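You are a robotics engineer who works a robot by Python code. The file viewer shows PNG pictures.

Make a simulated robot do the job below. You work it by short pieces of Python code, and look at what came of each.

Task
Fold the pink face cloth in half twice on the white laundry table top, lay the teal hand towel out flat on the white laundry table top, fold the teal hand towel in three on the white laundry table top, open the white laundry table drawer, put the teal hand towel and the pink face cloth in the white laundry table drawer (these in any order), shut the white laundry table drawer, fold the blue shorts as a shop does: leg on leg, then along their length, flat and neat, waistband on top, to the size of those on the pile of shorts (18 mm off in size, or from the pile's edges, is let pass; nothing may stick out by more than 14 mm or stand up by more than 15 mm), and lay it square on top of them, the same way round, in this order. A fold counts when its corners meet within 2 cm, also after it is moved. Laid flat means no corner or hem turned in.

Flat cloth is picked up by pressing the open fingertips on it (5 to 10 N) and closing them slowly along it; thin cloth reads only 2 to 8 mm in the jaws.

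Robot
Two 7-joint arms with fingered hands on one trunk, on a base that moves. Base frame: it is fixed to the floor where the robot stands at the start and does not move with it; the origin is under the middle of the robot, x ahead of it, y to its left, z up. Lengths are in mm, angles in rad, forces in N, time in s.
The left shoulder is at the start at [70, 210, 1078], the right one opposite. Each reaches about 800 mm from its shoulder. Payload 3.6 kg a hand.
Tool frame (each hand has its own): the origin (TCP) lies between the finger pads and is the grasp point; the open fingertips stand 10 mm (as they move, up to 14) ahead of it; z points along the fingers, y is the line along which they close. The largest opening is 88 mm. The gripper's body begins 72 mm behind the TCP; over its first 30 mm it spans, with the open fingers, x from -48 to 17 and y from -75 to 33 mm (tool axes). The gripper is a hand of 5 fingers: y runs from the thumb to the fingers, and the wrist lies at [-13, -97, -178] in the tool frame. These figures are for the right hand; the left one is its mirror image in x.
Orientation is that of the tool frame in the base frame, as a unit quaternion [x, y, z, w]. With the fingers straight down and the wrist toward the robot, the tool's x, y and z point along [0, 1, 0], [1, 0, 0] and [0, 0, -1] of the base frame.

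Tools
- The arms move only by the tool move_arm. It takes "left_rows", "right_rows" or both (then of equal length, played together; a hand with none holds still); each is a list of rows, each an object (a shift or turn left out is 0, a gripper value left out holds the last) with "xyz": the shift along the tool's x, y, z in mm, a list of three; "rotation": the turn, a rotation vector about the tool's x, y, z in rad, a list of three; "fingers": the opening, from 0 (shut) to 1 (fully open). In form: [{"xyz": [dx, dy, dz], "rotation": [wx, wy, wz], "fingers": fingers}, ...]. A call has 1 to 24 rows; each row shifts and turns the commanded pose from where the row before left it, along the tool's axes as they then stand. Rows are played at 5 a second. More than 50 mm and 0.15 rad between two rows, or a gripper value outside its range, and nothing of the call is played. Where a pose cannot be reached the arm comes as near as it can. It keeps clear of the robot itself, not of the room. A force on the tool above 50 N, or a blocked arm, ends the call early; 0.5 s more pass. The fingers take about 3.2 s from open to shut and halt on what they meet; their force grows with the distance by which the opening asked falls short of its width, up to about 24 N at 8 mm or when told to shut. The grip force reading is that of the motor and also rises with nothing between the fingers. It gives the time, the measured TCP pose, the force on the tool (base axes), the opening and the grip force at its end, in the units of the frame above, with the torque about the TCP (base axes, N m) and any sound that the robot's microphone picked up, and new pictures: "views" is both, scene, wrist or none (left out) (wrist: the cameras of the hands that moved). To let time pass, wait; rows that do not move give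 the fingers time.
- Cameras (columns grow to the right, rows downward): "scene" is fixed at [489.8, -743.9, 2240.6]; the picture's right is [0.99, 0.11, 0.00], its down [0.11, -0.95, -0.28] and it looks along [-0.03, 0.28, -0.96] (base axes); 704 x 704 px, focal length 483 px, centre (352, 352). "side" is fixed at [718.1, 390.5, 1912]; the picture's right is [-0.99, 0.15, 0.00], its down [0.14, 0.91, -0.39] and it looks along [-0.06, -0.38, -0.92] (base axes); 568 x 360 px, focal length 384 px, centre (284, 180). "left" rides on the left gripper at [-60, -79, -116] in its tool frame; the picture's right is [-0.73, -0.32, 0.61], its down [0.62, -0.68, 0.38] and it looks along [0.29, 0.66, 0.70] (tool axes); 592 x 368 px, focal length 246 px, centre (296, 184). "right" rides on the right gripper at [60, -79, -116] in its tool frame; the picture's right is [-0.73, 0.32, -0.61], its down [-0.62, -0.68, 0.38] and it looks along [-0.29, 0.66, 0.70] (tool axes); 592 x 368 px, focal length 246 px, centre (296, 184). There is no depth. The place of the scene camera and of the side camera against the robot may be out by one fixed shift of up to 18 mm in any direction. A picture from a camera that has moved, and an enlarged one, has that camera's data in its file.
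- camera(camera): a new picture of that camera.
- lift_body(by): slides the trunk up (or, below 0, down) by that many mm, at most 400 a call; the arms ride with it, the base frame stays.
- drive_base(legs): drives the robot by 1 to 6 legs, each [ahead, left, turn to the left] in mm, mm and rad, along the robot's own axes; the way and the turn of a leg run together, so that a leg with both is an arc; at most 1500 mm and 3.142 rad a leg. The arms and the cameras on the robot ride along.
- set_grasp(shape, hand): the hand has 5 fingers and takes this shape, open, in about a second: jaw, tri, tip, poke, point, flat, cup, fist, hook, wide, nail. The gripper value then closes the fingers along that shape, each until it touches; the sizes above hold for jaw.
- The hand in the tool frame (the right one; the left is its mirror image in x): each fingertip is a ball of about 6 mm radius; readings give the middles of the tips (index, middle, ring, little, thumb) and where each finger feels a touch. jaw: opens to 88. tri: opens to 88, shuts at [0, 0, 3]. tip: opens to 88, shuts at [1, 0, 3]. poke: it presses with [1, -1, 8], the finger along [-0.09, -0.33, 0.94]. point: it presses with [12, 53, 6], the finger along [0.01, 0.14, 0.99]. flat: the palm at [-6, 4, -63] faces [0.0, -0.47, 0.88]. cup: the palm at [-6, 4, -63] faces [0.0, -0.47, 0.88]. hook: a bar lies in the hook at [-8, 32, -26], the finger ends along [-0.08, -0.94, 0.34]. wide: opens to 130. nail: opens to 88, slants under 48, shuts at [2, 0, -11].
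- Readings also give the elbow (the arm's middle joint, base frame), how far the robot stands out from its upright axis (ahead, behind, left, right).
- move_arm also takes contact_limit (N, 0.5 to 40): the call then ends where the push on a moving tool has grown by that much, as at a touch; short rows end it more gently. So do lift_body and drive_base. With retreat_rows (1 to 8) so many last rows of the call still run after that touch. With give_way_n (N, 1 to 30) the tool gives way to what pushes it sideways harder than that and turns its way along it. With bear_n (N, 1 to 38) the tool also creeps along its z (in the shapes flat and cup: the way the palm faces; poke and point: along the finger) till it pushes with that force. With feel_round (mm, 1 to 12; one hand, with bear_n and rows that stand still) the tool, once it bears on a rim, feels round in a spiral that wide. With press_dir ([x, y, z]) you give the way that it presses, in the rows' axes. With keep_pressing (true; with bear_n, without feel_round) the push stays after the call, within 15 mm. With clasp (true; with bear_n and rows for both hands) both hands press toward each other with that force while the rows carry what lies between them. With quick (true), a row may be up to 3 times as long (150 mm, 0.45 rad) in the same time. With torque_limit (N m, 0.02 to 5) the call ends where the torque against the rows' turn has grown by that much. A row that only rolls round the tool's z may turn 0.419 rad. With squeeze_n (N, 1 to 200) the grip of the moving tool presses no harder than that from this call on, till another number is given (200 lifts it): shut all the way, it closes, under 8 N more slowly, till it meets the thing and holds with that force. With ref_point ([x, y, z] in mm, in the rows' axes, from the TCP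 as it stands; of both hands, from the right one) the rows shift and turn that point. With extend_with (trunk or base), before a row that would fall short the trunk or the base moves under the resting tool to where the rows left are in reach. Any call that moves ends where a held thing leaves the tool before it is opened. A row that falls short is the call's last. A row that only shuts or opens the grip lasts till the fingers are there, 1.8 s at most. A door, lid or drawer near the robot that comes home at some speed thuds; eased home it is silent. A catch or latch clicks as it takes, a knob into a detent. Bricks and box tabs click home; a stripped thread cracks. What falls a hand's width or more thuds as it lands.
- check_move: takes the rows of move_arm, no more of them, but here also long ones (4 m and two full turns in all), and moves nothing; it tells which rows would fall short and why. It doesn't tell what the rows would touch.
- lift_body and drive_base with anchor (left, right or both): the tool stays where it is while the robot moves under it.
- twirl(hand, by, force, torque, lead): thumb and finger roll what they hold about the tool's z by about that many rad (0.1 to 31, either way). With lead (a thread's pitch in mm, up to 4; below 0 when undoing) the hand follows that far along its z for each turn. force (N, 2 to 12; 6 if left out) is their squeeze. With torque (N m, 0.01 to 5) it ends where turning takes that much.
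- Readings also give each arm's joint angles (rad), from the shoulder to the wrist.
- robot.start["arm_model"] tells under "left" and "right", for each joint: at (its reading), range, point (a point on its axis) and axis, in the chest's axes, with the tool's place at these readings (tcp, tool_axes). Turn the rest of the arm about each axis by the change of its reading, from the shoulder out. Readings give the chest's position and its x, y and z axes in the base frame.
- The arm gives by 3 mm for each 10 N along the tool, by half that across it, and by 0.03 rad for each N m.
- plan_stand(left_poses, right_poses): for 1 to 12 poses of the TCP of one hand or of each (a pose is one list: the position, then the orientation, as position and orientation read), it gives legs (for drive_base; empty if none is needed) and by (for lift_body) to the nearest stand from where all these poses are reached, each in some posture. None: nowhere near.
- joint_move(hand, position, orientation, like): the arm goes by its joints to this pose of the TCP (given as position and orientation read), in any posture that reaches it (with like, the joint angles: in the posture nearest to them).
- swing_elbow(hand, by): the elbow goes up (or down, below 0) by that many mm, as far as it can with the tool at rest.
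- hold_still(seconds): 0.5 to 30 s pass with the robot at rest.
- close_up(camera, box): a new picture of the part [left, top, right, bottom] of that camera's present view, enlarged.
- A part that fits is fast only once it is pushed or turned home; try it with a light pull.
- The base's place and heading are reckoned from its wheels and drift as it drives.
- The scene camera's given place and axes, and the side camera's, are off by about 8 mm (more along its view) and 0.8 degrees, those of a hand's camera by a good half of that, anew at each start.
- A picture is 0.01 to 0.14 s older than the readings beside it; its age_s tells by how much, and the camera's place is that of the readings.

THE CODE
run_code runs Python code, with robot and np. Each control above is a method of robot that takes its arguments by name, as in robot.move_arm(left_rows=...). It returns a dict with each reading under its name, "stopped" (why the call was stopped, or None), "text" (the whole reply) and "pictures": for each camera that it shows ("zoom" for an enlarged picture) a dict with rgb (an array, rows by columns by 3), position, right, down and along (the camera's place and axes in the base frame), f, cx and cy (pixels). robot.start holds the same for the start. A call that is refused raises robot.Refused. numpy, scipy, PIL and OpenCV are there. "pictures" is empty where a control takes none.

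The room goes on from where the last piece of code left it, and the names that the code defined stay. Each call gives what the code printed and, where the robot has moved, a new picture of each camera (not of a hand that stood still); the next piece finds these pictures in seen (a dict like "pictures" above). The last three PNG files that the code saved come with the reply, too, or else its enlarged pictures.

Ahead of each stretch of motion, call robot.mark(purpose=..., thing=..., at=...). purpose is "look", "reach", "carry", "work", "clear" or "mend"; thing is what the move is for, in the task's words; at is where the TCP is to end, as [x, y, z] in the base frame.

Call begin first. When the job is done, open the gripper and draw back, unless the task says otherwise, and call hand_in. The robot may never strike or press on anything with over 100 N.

Request:
begin()

```text
The code runs in /workdir/runs/start0.
time: 0.0
left_position: [491.9, 306.3, 1084.5]
left_orientation: [0.707, 0.707, 0.0, 0.0]
left_force: [0.0, 0.0, 0.0]
left_ft_torque: [0.0, 0.0, 0.0]
left_gripper_width: 87.6
left_grasp_force: 0.0
left_shape: jaw
left_fingertips: [[-4.7, 48.7, 1.6], [9.3, 49.7, 2.5], [22.8, 50.0, 1.0], [36.2, 48.0, -16.5], [0.4, -49.8, 1.1]]
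left_joint angles: [2.644, 1.143, -2.246, 1.937, 1.635, -1.246, 0.724]
left_elbow: [157.0, 480.0, 1200.0]
right_position: [556.6, -115.5, 1060.9]
right_orientation: [0.707, 0.707, -0.001, -0.001]
right_force: [0.0, 0.0, 0.0]
right_ft_torque: [0.0, 0.0, 0.0]
right_gripper_width: 87.6
right_grasp_force: 0.1
right_shape: jaw
right_fingertips: [[5.6, 49.2, 2.0], [-8.9, 50.0, 3.0], [-23.4, 50.3, -0.5], [-36.5, 48.0, -15.8], [0.5, -49.8, 1.3]]
right_joint angles: [2.293, 0.6, -2.002, 1.756, 1.562, -1.176, 1.145]
right_elbow: [279.0, -362.0, 1246.0]
trunk travel left (down, up): [-614.0, 326.0]
robot x, y, heading: [-1.4, -1.0, -0.003]
stands out: [620.0, 270.0, 560.0, 430.0]
chest position: [2.7, 0.8, 1077.9]
chest axes: [[1.0, 0.0, -0.0025], [0.0, 1.0, -0.0007], [0.0025, 0.0007, 1.0]]
at 0 s; pictures: scene, right, left, side
```

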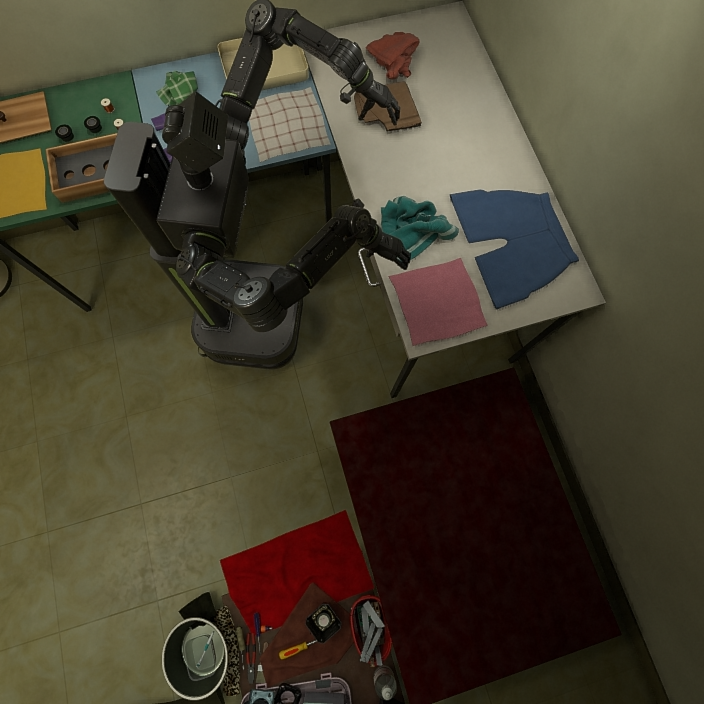

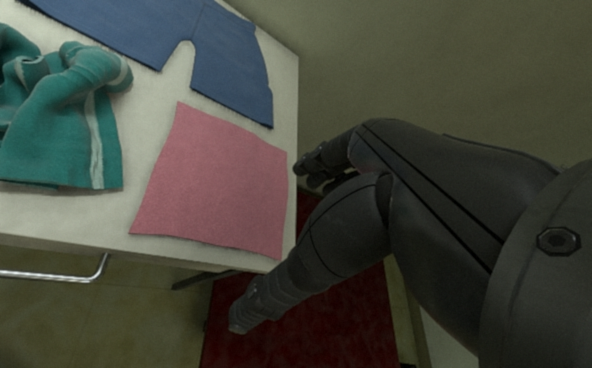

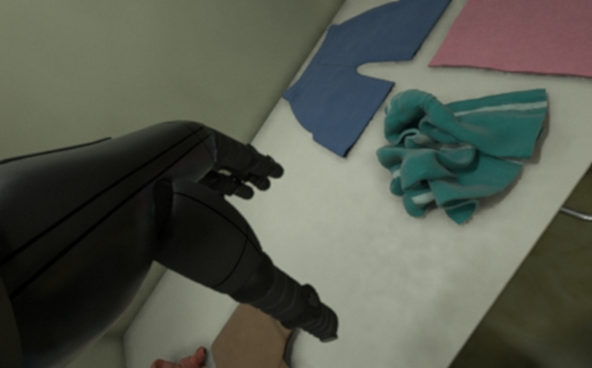

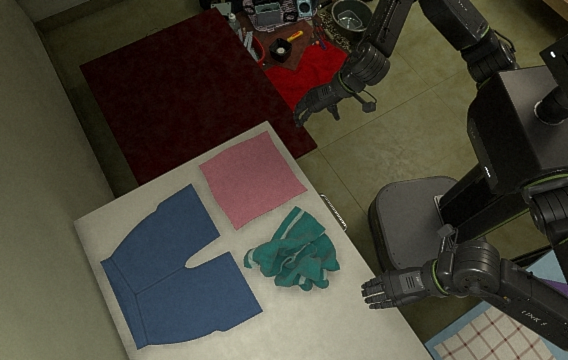

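```python
import numpy as np, json
from PIL import Image
print(robot.start.keys())
for k,v in robot.start.items():
    if k not in('pictures','text'): print(k,v)
for k,p in robot.start['pictures'].items():
    print(k,{a:(b if a!='rgb' else b.shape) for a,b in p.items()})
z1=robot.close_up(camera='scene',box=[340,150,620,380])
z2=robot.close_up(camera='scene',box=[310,0,490,180])
z3=robot.close_up(camera='side',box=[60,110,400,360])
print(z1['text'])
print(z1['pictures'].keys())
```

```text
dict_keys(['stopped', 'text', 'time', 'left_position', 'left_orientation', 'left_force', 'left_ft_torque', 'left_gripper_width', 'left_grasp_force', 'left_shape', 'left_fingertips', 'left_joint angles', 'left_elbow', 'right_position', 'right_orientation', 'right_force', 'right_ft_torque', 'right_gripper_width', 'right_grasp_force', 'right_shape', 'right_fingertips', 'right_joint angles', 'right_elbow', 'trunk travel left (down, up)', 'robot x, y, heading', 'stands out', 'chest position', 'chest axes', 'pictures', 'arm_model'])
stopped None
time 0.0
left_position [491.9, 306.3, 1084.5]
left_orientation [0.707, 0.707, 0.0, 0.0]
left_force [0.0, 0.0, 0.0]
left_ft_torque [0.0, 0.0, 0.0]
left_gripper_width 87.6
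left_grasp_force 0.0
left_shape jaw
left_fingertips [[-4.7, 48.7, 1.6], [9.3, 49.7, 2.5], [22.8, 50.0, 1.0], [36.2, 48.0, -16.5], [0.4, -49.8, 1.1]]
left_joint angles [2.644, 1.143, -2.246, 1.937, 1.635, -1.246, 0.724]
left_elbow [157.0, 480.0, 1200.0]
right_position [556.6, -115.5, 1060.9]
right_orientation [0.707, 0.707, -0.001, -0.001]
right_force [0.0, 0.0, 0.0]
right_ft_torque [0.0, 0.0, 0.0]
right_gripper_width 87.6
right_grasp_force 0.1
right_shape jaw
right_fingertips [[5.6, 49.2, 2.0], [-8.9, 50.0, 3.0], [-23.4, 50.3, -0.5], [-36.5, 48.0, -15.8], [0.5, -49.8, 1.3]]
right_joint angles [2.293, 0.6, -2.002, 1.756, 1.562, -1.176, 1.145]
right_elbow [279.0, -362.0, 1246.0]
trunk travel left (down, up) [-614.0, 326.0]
robot x, y, heading [-1.4, -1.0, -0.003]
stands out [620.0, 270.0, 560.0, 430.0]
chest position [2.7, 0.8, 1077.9]
chest axes [[1.0, 0.0, -0.0025], [0.0, 1.0, -0.0007], [0.0025, 0.0007, 1.0]]
arm_model {'left': {'at': [2.64505, 1.14232, -2.24537, 1.93766, 1.6352, -1.24669, 0.72518], 'range': [[-1.15192, 2.96706], [-0.40143, 2.56563], [-2.56563, 2.56563], [0.03491, 2.51327], [-2.86234, 2.86234], [-1.41372, 1.41372], [-3.00197, 3.00197]], 'point': [[67.3, 141.6, 0.4], [67.3, 209.5, 0.5], [85.4, 293.2, 34.2], [153.5, 479.1, 122.4], [238.7, 441.7, 152.2], [388.6, 317.1, 187.0], [421.9, 317.2, 143.2]], 'axis': [[0.0, -1.0, -0.0007], [-0.8804, -0.0003, 0.4742], [-0.197, -0.9094, -0.3664], [0.4181, 0.2601, -0.8704], [-0.7571, 0.6292, -0.1757], [-0.5279, -0.7477, -0.403], [-0.606, -0.0009, 0.7955]], 'slides': [False, False, False, False, False, False, False], 'tcp': [486.4, 304.7, 9.6], 'tool_axes': [[0.0003, 1.0, 0.0014], [1.0, -0.0004, 0.0052], [0.0052, 0.0014, -1.0]]}, 'right': {'at': [2.29301, 0.59952, -2.00224, 1.7551, 1.56172, -1.17705, 1.14406], 'range':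 [[-1.15192, 2.96706], [-0.40143, 2.56563], [-2.56563, 2.56563], [0.03491, 2.51327], [-2.86234, 2.86234], [-1.41372, 1.41372], [-3.00197, 3.00197]], 'point': [[67.3, -143.1, 0.2], [67.3, -211.0, 0.2], [124.1, -263.0, 50.5], [276.1, -362.4, 168.8], [347.3, -296.3, 177.7], [453.6, -129.8, 163.2], [486.9, -129.7, 119.4]], 'axis': [[0.0, -1.0, -0.0007], [0.663, 0.0005, -0.7486], [0.6181, -0.5647, 0.5469], [-0.4255, 0.3447, 0.8367], [0.5366, 0.8406, -0.0734], [0.7248, -0.4146, 0.5503], [0.605, 0.0007, -0.7962]], 'slides': [False, False, False, False, False, False, False], 'tcp': [551.2, -117.0, -14.2], 'tool_axes': [[0.0002, 1.0, 0.0011], [1.0, -0.0002, 0.004], [0.004, 0.0011, -1.0]]}}
scene {'position': array([ 489.8, -743.9, 2240.6]), 'right': array([0.9937, 0.1121, 0.    ]), 'down': array([ 0.1075, -0.9529, -0.2836]), 'along': array([-0.0318,  0.2818, -0.9589]), 'f': 482.7, 'cx': 352.0, 'cy': 352.0, 'age_s': 0.073, 'rgb': (704, 704, 3)}
right {'position': array([ 477.9,  -55.6, 1177. ]), 'right': array([ 0.3234, -0.7249,  0.6082]), 'down': array([-0.6809, -0.6246, -0.3825]), 'along': array([ 0.6572, -0.2903, -0.6956]), 'f': 245.7, 'cx': 296.0, 'cy': 184.0, 'age_s': 0.015, 'rgb': (368, 592, 3)}
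left {'position': array([ 413.4,  247.3, 1201.1]), 'right': array([-0.3219, -0.7267, -0.607 ]), 'down': array([-0.6811,  0.6231, -0.3847]), 'along': array([ 0.6577,  0.2895, -0.6954]), 'f': 245.7, 'cx': 296.0, 'cy': 184.0, 'age_s': 0.033, 'rgb': (368, 592, 3)}
side {'position': array([ 718.1,  390.5, 1912. ]), 'right': array([-0.988 ,  0.1548,  0.    ]), 'down': array([ 0.1428,  0.9118, -0.385 ]), 'along': array([-0.0596, -0.3803, -0.9229]), 'f': 384.2, 'cx': 284.0, 'cy': 180.0, 'age_s': 0.063, 'rgb': (360, 568, 3)}
2.51 times; it has an f, cx and cy of its own
dict_keys(['zoom'])
at 0 s; pictures: 002_zoom.png, 003_zoom.png, 004_zoom.png
```

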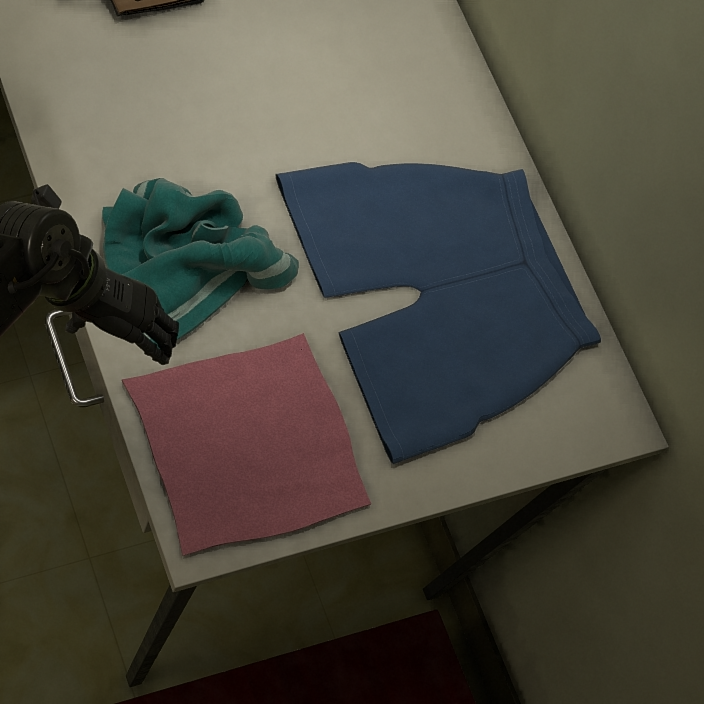

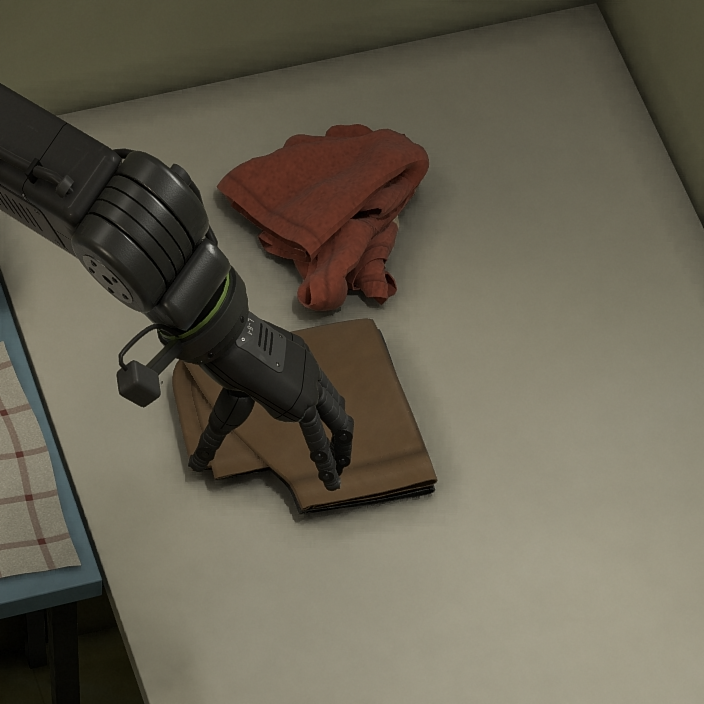

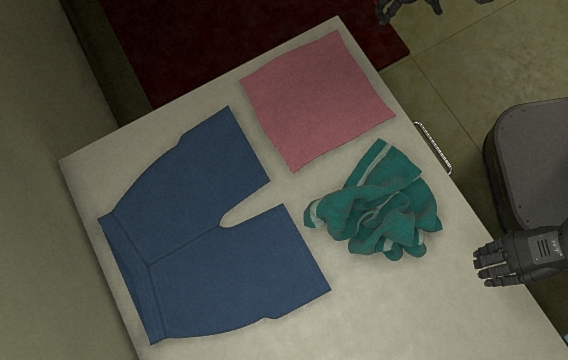

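```python
from scipy.spatial.transform import Rotation as Rot
import cv2
def ray(p,u,v):
    d=np.array(p['along'])+np.array(p['right'])*(u-p['cx'])/p['f']+np.array(p['down'])*(v-p['cy'])/p['f']
    return np.array(p['position'],float),d/np.linalg.norm(d)
def onz(p,u,v,z):
    o,d=ray(p,u,v); return o+d*(z-o[2])/d[2]
def proj(p,X):
    r=np.array(X,float)-np.array(p['position']); a=r@np.array(p['along'])
    return np.array([p['cx']+p['f']*(r@np.array(p['right']))/a,p['cy']+p['f']*(r@np.array(p['down']))/a])
def tri(obs):
    A=np.zeros((3,3));b=np.zeros(3);R=[]
    for p,u,v in obs:
        o,d=ray(p,u,v);M=np.eye(3)-np.outer(d,d);A+=M;b+=M@o;R.append((o,d))
    X=np.linalg.solve(A,b)
    return X.round(1),[round(float(np.linalg.norm(np.cross(X-o,d))),1) for o,d in R]
Z1=z1['pictures']['zoom'];Z2=z2['pictures']['zoom'];Z3=z3['pictures']['zoom']
P0=robot.start['pictures']
pts={'tnear':((173,590),(338,16)),'tfar':((668,447),(59,160)),
'pinkA':((122,380),(397,116)),'pinkB':((304,334),(294,173)),'pinkC':((371,505),(239,80)),'pinkD':((183,555),(337,30)),
'sh1':((276,174),(332,290)),'sh2':((325,297),(283,203)),'sh3':((339,332),(271,181)),'sh4':((393,463),(228,105)),'sh5':((600,343),(97,219)),'sh6':((523,170),(151,345)),'crotch':((421,292),(220,224)),
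'h1':((49,316),(450,172)),'h2':((75,403),(416,122))}
for k,(a,b) in pts.items(): print(k,tri([(Z1,*a),(Z3,*b)]))
R=P0['right'];L=P0['left']
print('right cam')
for k,c in {'pinkA':(129,233),'pinkB':(178,101),'pinkC':(287,152),'pinkD':(281,260),'sh2':(161,71),'sh3':(191,88),'sh4':(273,128),'tfar':(299,56)}.items():
    a,b=pts[k]; print(k,tri([(Z1,*a),(R,*c)]),tri([(Z3,*b),(R,*c)]))
print('left cam')
for k,c in {'pinkB':(429,66),'sh1':(345,157),'sh2':(394,82)}.items():
    a,b=pts[k]; print(k,tri([(Z1,*a),(L,*c)]),tri([(Z3,*b),(L,*c)]))
print(tri([(R,178,101),(L,429,66)]),tri([(R,161,71),(L,394,82)]))
```

```text
tnear (array([ 645. , -313.9,  750.5]), [21.0, 21.0])
tfar (array([1280.5,  -42.8,  763.2]), [25.8, 25.8])
pinkA (array([552. , -33.9, 756.7]), [19.6, 19.6])
pinkB (array([791.9,  62.2, 760.5]), [21.1, 21.1])
pinkC (array([ 890.8, -172.8,  763.1]), [22.3, 22.3])
pinkD (array([ 653.1, -269.4,  761.5]), [21.1, 21.1])
sh1 (array([742.4, 309.6, 755.7]), [22.5, 22.5])
sh2 (array([819.9, 122.6, 758.9]), [23.0, 23.0])
sh3 (array([840.6,  71.9, 759.3]), [22.6, 22.6])
sh4 (array([ 917.3, -112.9,  767.6]), [23.4, 23.4])
sh5 (array([1194.7,   97.7,  765.5]), [27.0, 27.0])
sh6 (array([1089. ,  353.5,  768. ]), [25.3, 25.3])
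crotch (array([950.9, 146.1, 760.7]), [24.0, 24.0])
h1 (array([443.5,  91.2, 675.8]), [22.0, 22.0])
h2 (array([496.1, -40.2, 679. ]), [23.7, 23.7])
right cam
pinkA (array([550.6, -42.3, 810. ]), [22.6, 22.6]) (array([576.3, -28.4, 783.7]), [2.1, 2.1])
pinkB (array([762.1,  39.1, 832.3]), [13.6, 13.6]) (array([810.6,  66.5, 786.8]), [0.1, 0.1])
pinkC (array([ 871.2, -170. ,  800.9]), [19.6, 19.6]) (array([ 908.9, -164.1,  785.9]), [1.7, 1.7])
pinkD (array([ 650.3, -263.7,  787.7]), [23.1, 23.1]) (array([ 674.7, -258.7,  785.1]), [0.7, 0.7])
sh2 (array([782.2,  87.7, 841.7]), [11.0, 11.0]) (array([840. , 125.4, 786.6]), [0.4, 0.4])
sh3 (array([805.9,  45.8, 831.2]), [11.7, 11.7]) (array([860.9,  74. , 782.8]), [1.1, 1.1])
sh4 (array([ 892.8, -113. ,  808.4]), [18.4, 18.4]) (array([ 935.9, -104.8,  789.3]), [2.8, 2.8])
tfar (array([1239.8,  -49. ,  800.6]), [15.8, 15.8]) (array([1297.6,  -36.7,  784. ]), [2.6, 2.6])
left cam
pinkB (array([775.5,  51.9, 806.2]), [17.0, 17.0]) (array([808.8,  59.3, 791.4]), [8.3, 8.3])
sh1 (array([717.7, 273.5, 831.2]), [14.8, 14.8]) (array([765.5, 298.2, 789.9]), [10.8, 10.8])
sh2 (array([799.7, 109.3, 810.7]), [18.5, 18.5]) (array([838.5, 119.4, 793. ]), [7.6, 7.6])
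(array([791.1,  59.4, 809.9]), [0.1, 0.1]) (array([823.1, 116.2, 807. ]), [1.2, 1.2])
at 0 s; pictures: none, as the robot has not moved
```

```python
from PIL import ImageDraw
def tipsW(r,h):
    Rm=Rot.from_quat(r[h+'_orientation']).as_matrix()
    return np.array(r[h+'_position'])+np.array(r[h+'_fingertips'])@Rm.T
def zoom(cam,box):
    return robot.close_up(camera=cam,box=[int(b) for b in box])['pictures']['zoom']
def bright(rgb,g=0.6):
    return (255*(rgb/255.)**g).astype(np.uint8)
def show(p,name,pts=(),g=0.6,scale=1,lines=()):
    im=Image.fromarray(bright(p['rgb'],g))
    if scale!=1: im=im.resize((int(im.width*scale),int(im.height*scale)),Image.BICUBIC)
    d=ImageDraw.Draw(im)
    for X in pts:
        u,v=proj(p,X)*scale; d.ellipse([u-2,v-2,u+2,v+2],outline=(255,255,0))
    for Ls in lines:
        d.line([tuple(proj(p,X)*scale) for X in Ls],fill=(255,255,0))
    im.save(name)
S=robot.start
a=zoom('scene',[345,200,425,280]); b=zoom('scene',[335,60,415,140]); c=zoom('side',[270,75,380,145]); d_=zoom('side',[345,255,455,325])
show(a,'a.png',tipsW(S,'right'));show(b,'b.png',tipsW(S,'left'));show(c,'c.png',tipsW(S,'right'));show(d_,'d.png',tipsW(S,'left'))
im=Image.new('RGB',(568,720));im.paste(Image.open('c.png'),(0,0));im.paste(Image.open('d.png'),(0,360));im.save('cd.png')
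Image.open('a.png').save('a2.png');Image.open('b.png').save('b2.png')
for nm,p,h in(('a',a,'right'),('b',b,'left'),('c',c,'right'),('d',d_,'left')):
    print(nm,p['rgb'].shape,[proj(p,X).round().tolist() for X in tipsW(S,h)])
```

```text
a (704, 704, 3) [[667.0, 505.0], [665.0, 549.0], [665.0, 586.0], [661.0, 602.0], [345.0, 486.0]]
b (704, 704, 3) [[657.0, 564.0], [663.0, 532.0], [668.0, 495.0], [671.0, 421.0], [362.0, 523.0]]
c (360, 568, 3) [[140.0, 251.0], [134.0, 228.0], [129.0, 200.0], [130.0, 160.0], [333.0, 215.0]]
d (360, 568, 3) [[82.0, 134.0], [87.0, 169.0], [95.0, 203.0], [116.0, 232.0], [319.0, 108.0]]
at 0 s; pictures: cd.png, a2.png, b2.png
```

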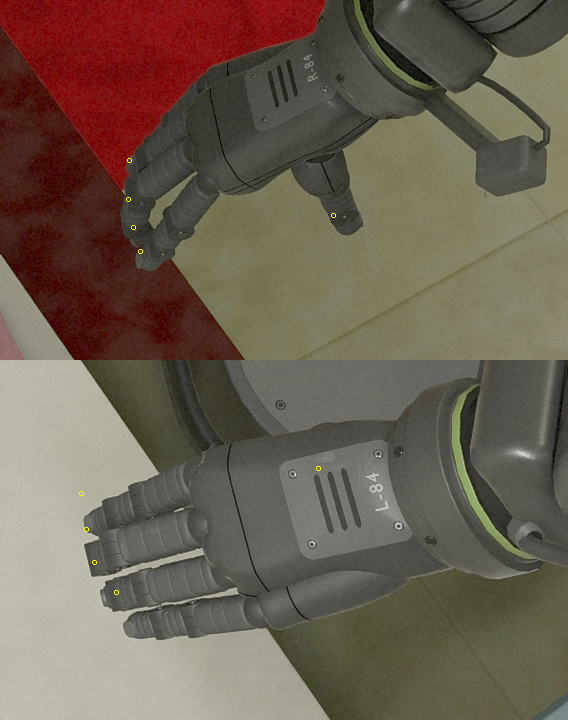

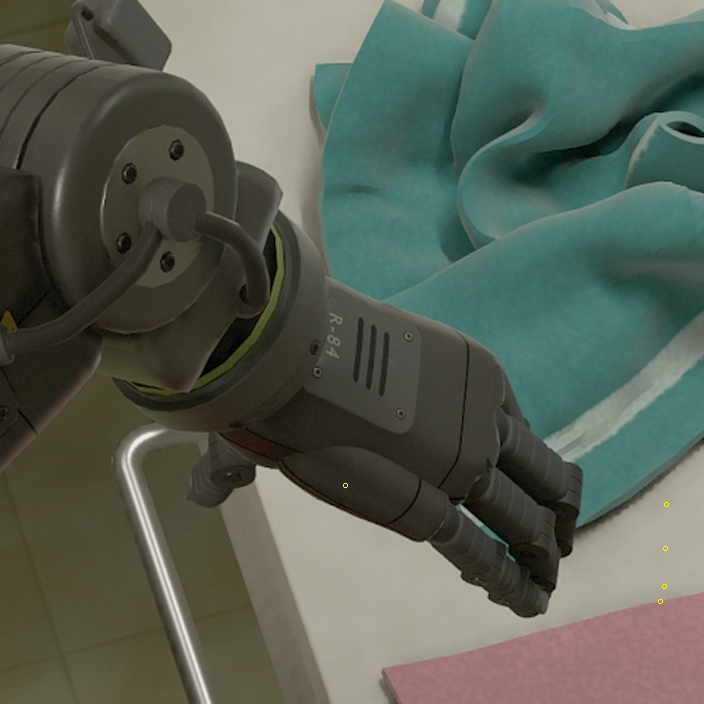

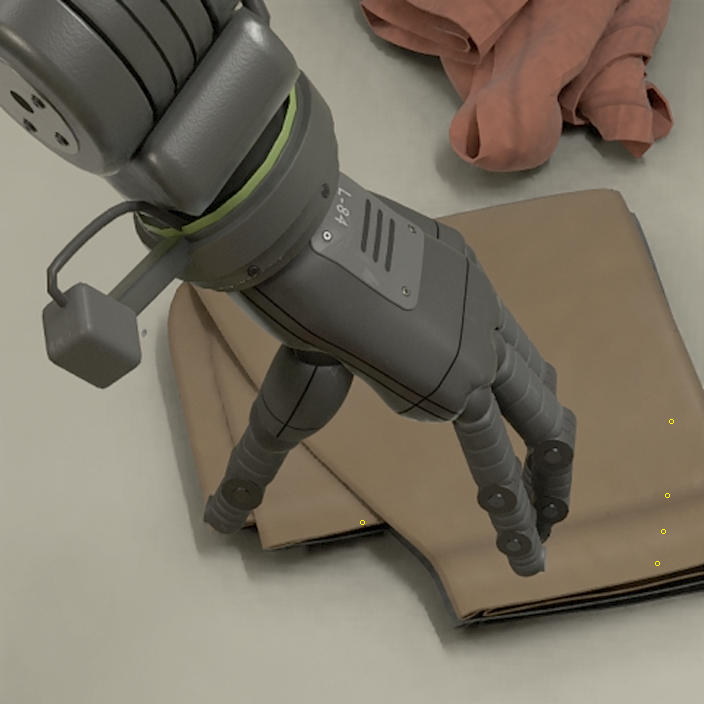

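```python
CAL={'a':a,'b':b,'c':c,'d':d_}
e=zoom('right',[200,120,400,350]); f=zoom('left',[190,120,390,350])
show(e,'e.png',tipsW(S,'right'),scale=2,g=0.5);show(f,'f.png',tipsW(S,'left'),scale=2,g=0.5)
for nm,p,h in(('e',e,'right'),('f',f,'left')):
    print(nm,p['rgb'].shape,[(2*proj(p,X)).round().tolist() for X in tipsW(S,h)])
g_=zoom('right',[0,0,330,290]); show(g_,'g.png',scale=2)
```

```text
e (368, 592, 3) [[617.0, 171.0], [659.0, 209.0], [711.0, 240.0], [795.0, 258.0], [453.0, 620.0]]
f (368, 592, 3) [[574.0, 173.0], [533.0, 209.0], [489.0, 241.0], [397.0, 256.0], [738.0, 623.0]]
at 0 s; pictures: e.png, f.png, g.png
```

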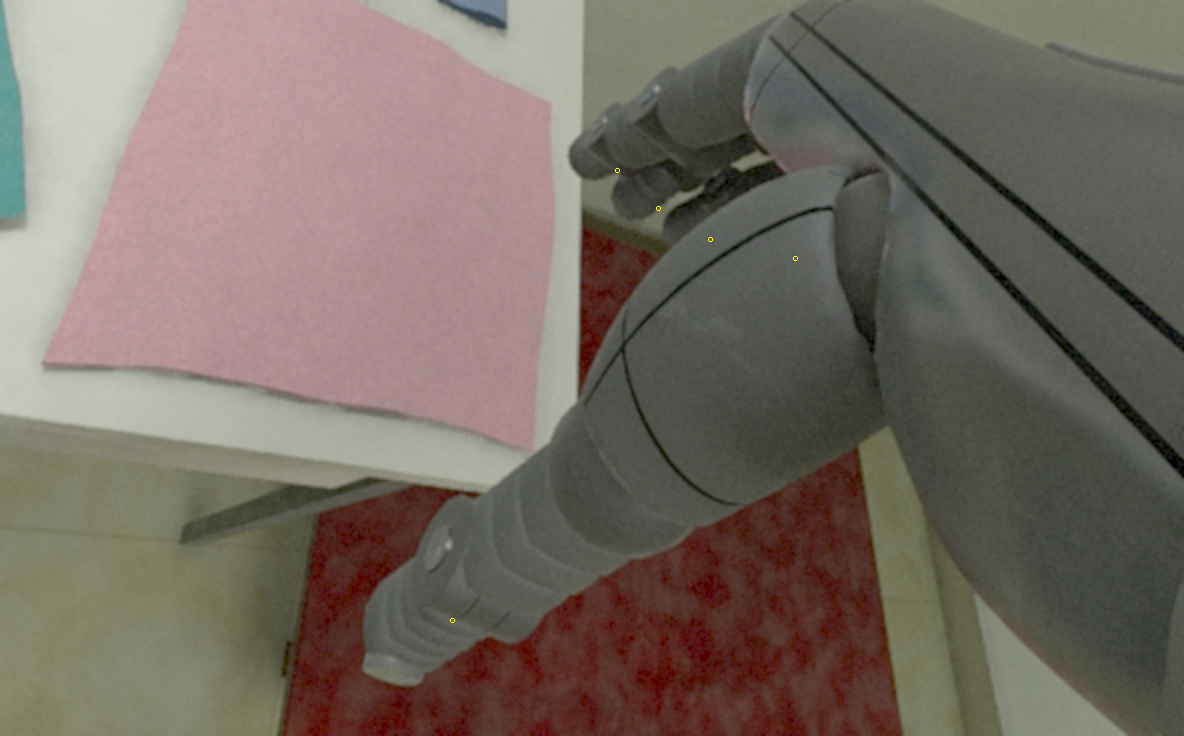

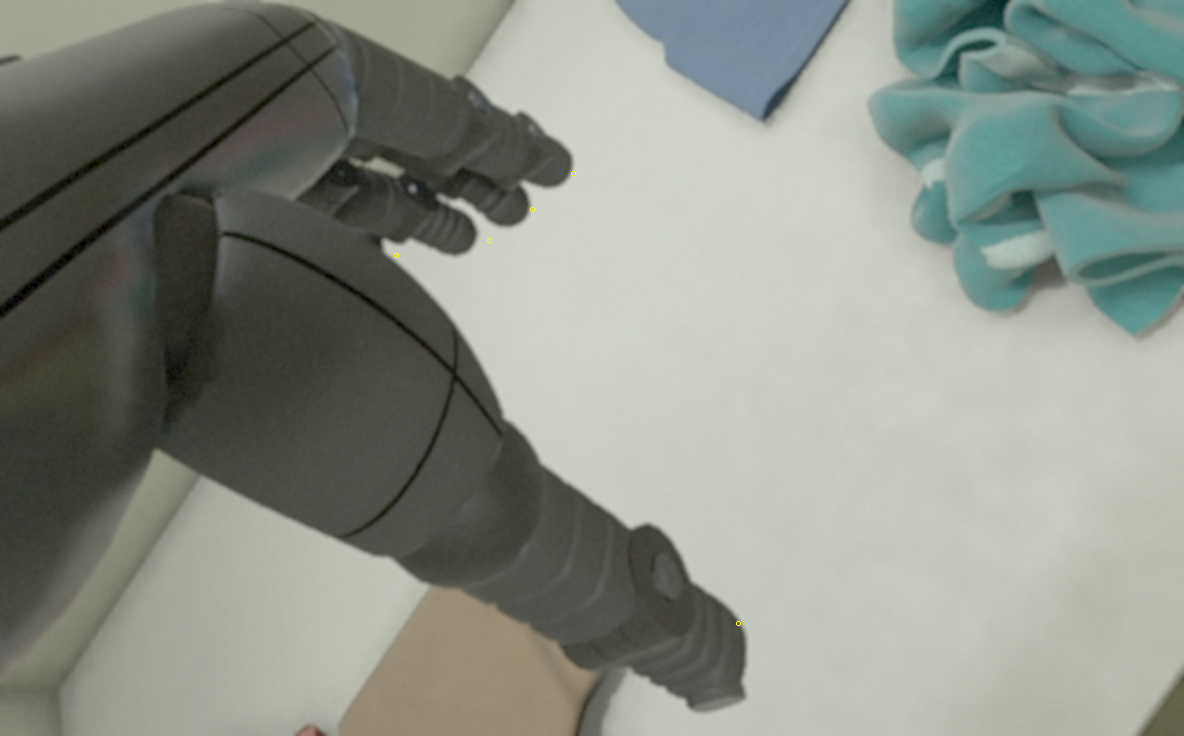

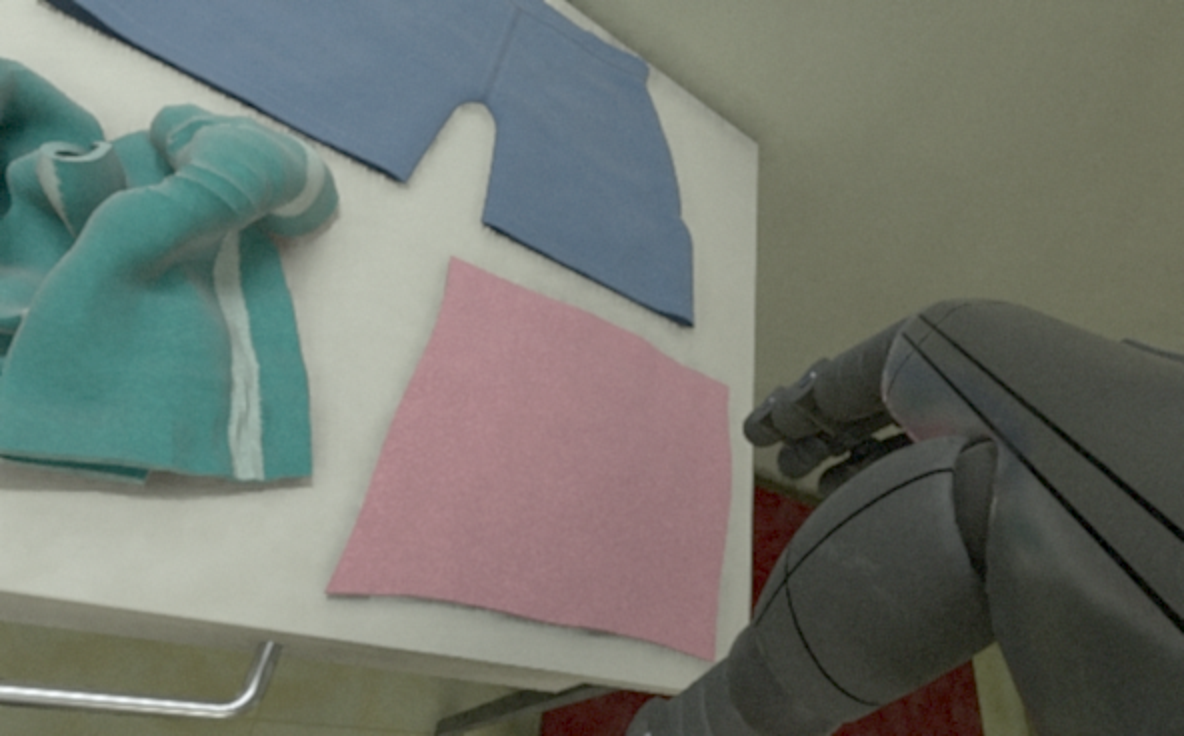

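```python
from scipy.optimize import least_squares
CAMS=['scene','side','left','right']
COR={c:np.zeros(6) for c in CAMS}
def fix(p,cam,cor=None):
    c=(cor or COR)[cam]
    M=np.array([p['right'],p['down'],p['along']],float).T
    U,_,Vt=np.linalg.svd(M);M=U@Vt
    M2=M@Rot.from_rotvec(c[:3]).as_matrix()
    q=dict(p);q['position']=np.array(p['position'],float)+M@c[3:];q['right'],q['down'],q['along']=M2[:,0],M2[:,1],M2[:,2];q['cam']=cam
    return q
def sc(p,s):
    q=dict(p);q['f']=p['f']*s;q['cx']=p['cx']*s;q['cy']=p['cy']*s;return q
E,F,G=sc(e,2),sc(f,2),sc(g_,2)
tR=tipsW(S,'right');tL=tipsW(S,'left')
# known-point observations: cam,pic,uv,X,sigma(mm)
KN=[('scene',a,(205,486),tR[4],2),('scene',a,(530,600),tR[3],2),('scene',b,(224,515),tL[4],2),('scene',b,(527,558),tL[0],2),
('side',c,(347,222),tR[4],2),('side',c,(149,258),tR[0],2),('side',d_,(135,265),tL[3],2),('side',d_,(95,163),tL[0],2.5),
('right',E,(594,156),tR[0],0.8),('right',E,(636,195),tR[1],0.8),('right',E,(402,645),tR[4],1.5),
('left',F,(549,163),tL[0],0.8),('left',F,(506,202),tL[1],0.8),('left',F,(453,231),tL[2],0.8),('left',F,(708,665),tL[4],1.5)]
FE={}
for k,(u,v) in pts.items(): FE[k]=[('scene',Z1,u),('side',Z3,v)]
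for k,uv in {'pinkA':(328,594),'pinkB':(451,256),'pinkC':(728,387),'pinkD':(714,660),'sh2':(405,182),'sh3':(483,223),'sh4':(693,325),'tfar':(757,145),'sh5':(649,70),'crotch':(478,103)}.items(): FE[k].append(('right',G,uv))
FE['sh1'].append(('left',F,(764,121)))
for k,uv in {'pinkB':(429,66),'sh2':(394,82),'sh6':(283,96)}.items(): FE[k].append(('left',L,uv))
FE['tfl']=[('scene',Z2,(598,4)),('left',F,(60,692))]
del FE['h1'],FE['h2']
HZ={k:(0 if k[0]=='t' else 2 if k[0]=='p' else 4) for k in FE}
def BA(zt0=785,zs=50):
    names=list(FE)
    def un(x):
        cor={c:x[6*i:6*i+6]*np.array([.01,.01,.01,1,1,1]) for i,c in enumerate(CAMS)}
        return cor,x[24],x[25:].reshape(-1,2)
    def res(x):
        cor,zt,xy=un(x);r=[]
        for c in CAMS:
            s=np.array([.011]*3+[12,12,16]) if c in('scene','side') else np.array([.007]*3+[4,4,5])
            r+=list(cor[c]/s)
        r.append((zt-zt0)/zs)
        for cam,p,uv,X,s in KN:
            q=fix(p,cam,cor);dd=np.linalg.norm(X-q['position'])
            r+=list((proj(q,X)-uv)*dd/q['f']/s)
        for k,w in zip(names,xy):
            X=np.array([*w,zt+HZ[k]])
            for cam,p,uv in FE[k]:
                q=fix(p,cam,cor);dd=np.linalg.norm(X-q['position'])
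                r+=list((proj(q,X)-uv)*dd/q['f']/(2.0 if k!='tfl' else 4))
        return np.array(r)
    x0=np.r_[np.zeros(24),zt0,np.array([onz(FE[k][0][1],*FE[k][0][2],zt0)[:2] for k in names]).ravel()]
    s=least_squares(res,x0,loss='soft_l1')
    cor,zt,xy=un(s.x);print('rms',np.sqrt(np.mean(s.fun**2)),'max',np.abs(s.fun).max())
    return cor,zt,dict(zip(names,xy)),s
cor,zt,XY,s_=BA()
COR.update(cor)
np.set_printoptions(suppress=True,precision=3,linewidth=160)
print(zt);print(cor)
for k,v in XY.items():print(k,v.round(1))
print(s_.fun.round(1))
```

```text
rms 0.8178927063634528 max 3.8996481674447563
780.4392362421129
{'scene': array([-0.005,  0.019, -0.   , 18.13 , -8.236,  5.617]), 'side': array([ 0.005, -0.002, -0.001, -1.818, -2.151, 18.652]), 'left': array([-0.012,  0.001, -0.01 ,  4.974, -0.449, 11.69 ]), 'right': array([-0.008,  0.004,  0.003,  5.02 ,  1.518,  6.022])}
tnear [ 668.8 -312. ]
tfar [1295.   -49.2]
pinkA [579.9 -38.4]
pinkB [813.3  55.9]
pinkC [ 910.2 -174.6]
pinkD [ 677.2 -268.2]
sh1 [764.6 294.5]
sh2 [840.4 114.8]
sh3 [860.5  63.3]
sh4 [ 937.3 -115.1]
sh5 [1210.4   89.4]
sh6 [1106.6  339.2]
crotch [967.8 137.8]
tfl [ 772. 1195.]
[-0.5  1.7 -0.   1.5 -0.7  0.4  0.4 -0.2 -0.1 -0.2 -0.2  1.2 -1.8  0.1 -1.4  1.2 -0.1  2.3 -1.1  0.5  0.4  1.3  0.4  1.2 -0.1  0.3 -0.1 -1.2  0.6  0.8 -0.5
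 -0.4 -0.3 -0.1  0.2  0.2  0.4  0.1 -0.2  0.8 -0.2 -0.2  0.1  0.2  0.3  0.9 -2.2 -0.3 -0.1 -0.4 -0.3  1.6  0.8  0.1 -0.5  0.6 -1.1  0.3 -2.6 -0.1 -0.1  0.3
 -0.2  1.1 -1.4  0.   0.2 -0.8 -0.5 -0.8  0.  -0.8  0.2 -0.7  0.6 -0.4  1.3 -0.5 -0.5 -0.2  0.  -0.1  0.3  0.3  0.   0.2  0.1  0.3 -0.1 -0.1 -0.1 -0.1  0.5
 -0.2 -0.2 -0.4  0.6  0.2 -0.5 -0.1  0.3 -0.4 -0.2  1.  -1.1 -0.   0.3 -0.3 -0.9 -0.7 -0.5  0.3  0.3  0.1  1.3  0.   0.9  1.3 -0.4  0.4 -0.1 -0.4  0.8 -0.2
  2.  -0.5  0.1 -0.   3.9 -0.4 -0.7  0.3  0.3  2.3 -0.  -0.2  0.1 -0.2 -0.2]
at 0 s; pictures: none, as the robot has not moved
```

```python
ZT=780.
T0=XY['tnear'].copy(); dv=XY['tfar']-T0; TH=np.arctan2(dv[1],dv[0]); print(TH,np.linalg.norm(dv))
def T2W(u,v,h=0):
    return np.array([T0[0]+u*np.cos(TH)-v*np.sin(TH),T0[1]+u*np.sin(TH)+v*np.cos(TH),ZT+h])
def W2T(X):
    d=np.array(X[:2])-T0
    r=[d[0]*np.cos(TH)+d[1]*np.sin(TH),-d[0]*np.sin(TH)+d[1]*np.cos(TH)]
    if len(X)>2:r.append(X[2]-ZT)
    return np.array(r)
def rect(p,u0,u1,v0,v1,s=1.0,h=0,grid=50,g=0.6,name=None,pts=(),raw=False):
    # picture: up=+u, left=+v
    W=int((v1-v0)*s);H=int((u1-u0)*s)
    vv=v1-(np.arange(W)+.5)/s;uu=u1-(np.arange(H)+.5)/s
    U,V=np.meshgrid(uu,vv,indexing='ij')
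    X=np.stack([T0[0]+U*np.cos(TH)-V*np.sin(TH),T0[1]+U*np.sin(TH)+V*np.cos(TH),np.full_like(U,ZT+h)],-1)-p['position']
    a=X@p['along'];a[a<1]=np.nan
    mx=(p['cx']+p['f']*(X@p['right'])/a-.5).astype(np.float32);my=(p['cy']+p['f']*(X@p['down'])/a-.5).astype(np.float32)
    out=cv2.remap(p['rgb'],np.nan_to_num(mx,nan=-9),np.nan_to_num(my,nan=-9),cv2.INTER_CUBIC)
    if raw: return out
    im=Image.fromarray(bright(out,g)).convert('RGBA');ov=Image.new('RGBA',im.size);d=ImageDraw.Draw(ov)
    if grid:
        for u in np.arange(np.ceil(u0/grid)*grid,u1,grid):
            y=(u1-u)*s;d.line([(0,y),(W,y)],fill=(255,255,0,60));d.text((2,y-11),'%d'%u,fill=(255,255,0,255))
        for v in np.arange(np.ceil(v0/grid)*grid,v1,grid):
            x=(v1-v)*s;d.line([(x,0),(x,H)],fill=(255,255,0,60));d.text((x+2,2),'%d'%v,fill=(255,255,0,255))
    for q in pts:
        x=(v1-q[1])*s;y=(u1-q[0])*s;d.ellipse([x-3,y-3,x+3,y+3],outline=(255,0,0,255))
    im=Image.alpha_composite(im,ov).convert('RGB')
    if name: im.save(name)
    return im
def shot(cam,u0,u1,v0,v1,h=0):
    base=fix(P0[cam],cam)
    uv=np.array([proj(base,T2W(u,v,h)) for u in(u0,u1) for v in(v0,v1)])
    Hh,Ww=base['rgb'].shape[:2]
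    lo=np.maximum(uv.min(0)-2,0);hi=np.minimum(uv.max(0)+2,[Ww,Hh])
    return fix(zoom(cam,[lo[0],lo[1],hi[0],hi[1]]),cam)
for k,v in XY.items():print(k,W2T(v).round(0))
print('robot',W2T([0,0]))
rect(shot('scene',-150,720,-50,1400),-150,720,-50,1400,s=0.9,grid=100,name='t1.png')
rect(shot('side',-150,720,-50,750),-150,720,-50,750,s=1.1,grid=100,name='t2.png')
rect(shot('scene',100,450,780,1130,30),100,450,780,1130,s=2.5,h=30,name='t3.png')
```

```text
0.3972672910497642 679.0791143471646
tnear [0. 0.]
tfar [679.   0.]
pinkA [ 24. 287.]
pinkB [276. 283.]
pinkC [276.  33.]
pinkD [25. 37.]
sh1 [323. 522.]
sh2 [323. 327.]
sh3 [322. 272.]
sh4 [324.  78.]
sh5 [655. 161.]
sh6 [656. 431.]
crotch [450. 299.]
tfl [ 678. 1350.]
robot [-496.014  546.421]
at 0 s; pictures: t1.png, t2.png, t3.png
```

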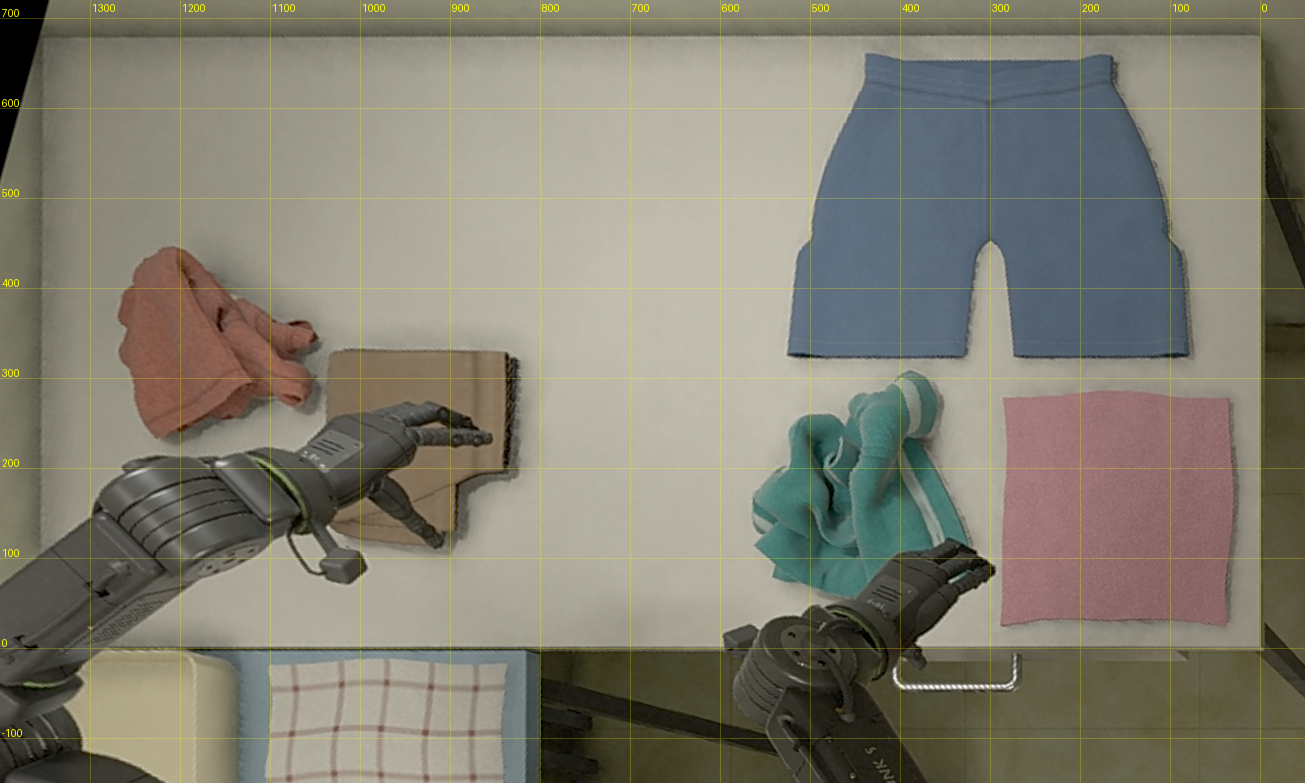

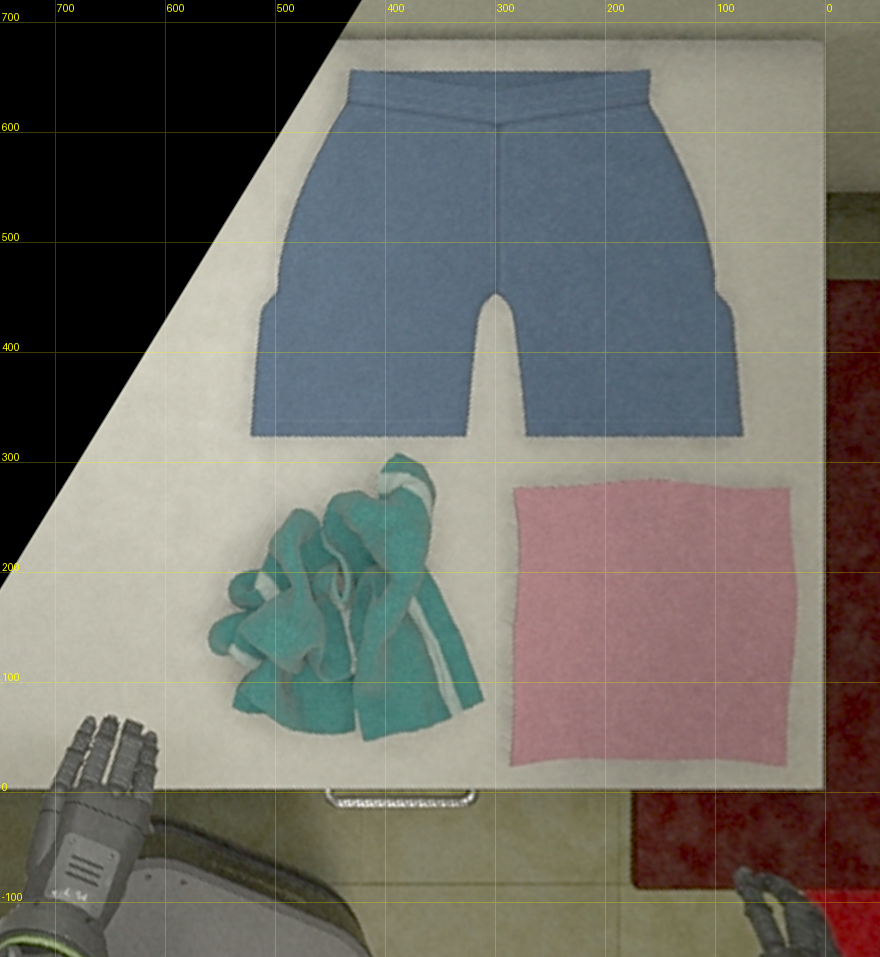

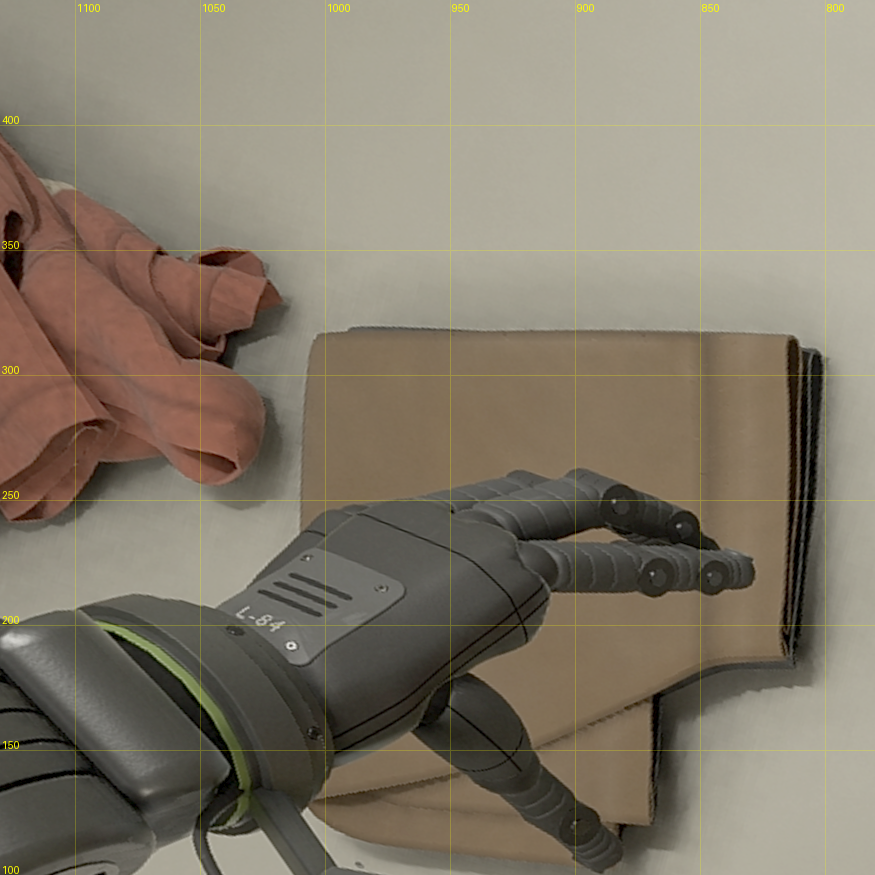

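```python
p1=fix(zoom('scene',[90,80,400,390]),'scene');show(p1,'r1.png',g=0.45,scale=1.4)
p2=fix(zoom('side',[300,20,568,360]),'side');show(p2,'r2.png',g=0.45,scale=2.4)
p3=fix(zoom('side',[235,190,355,300]),'side');show(p3,'r3.png',g=0.6,scale=2.2)
print(tri([(fix(Z1,'scene'),49,316),(fix(Z3,'side'),450,172)]),tri([(fix(Z1,'scene'),75,403),(fix(Z3,'side'),416,122)]))
for o in ([(fix(Z1,'scene'),49,316),(fix(Z3,'side'),450,172)],[(fix(Z1,'scene'),75,403),(fix(Z3,'side'),416,122),(fix(G,'right'),240,708)],[(fix(Z1,'scene'),146,532),(fix(G,'right'),560,692)]):
    X,e_=tri(o);print(W2T(X),e_)
```

```text
(array([475. ,  83.4, 706.2]), [1.6, 1.6]) (array([525.4, -44. , 706.1]), [3.1, 3.1])
[-25.739 439.548 -73.8  ] [1.6, 1.6]
[-27.876 303.153 -73.6  ] [3.3, 3.0, 1.4]
[   8.966  108.977 -104.3  ] [2.0, 2.0]
at 0 s; pictures: r1.png, r2.png, r3.png
```

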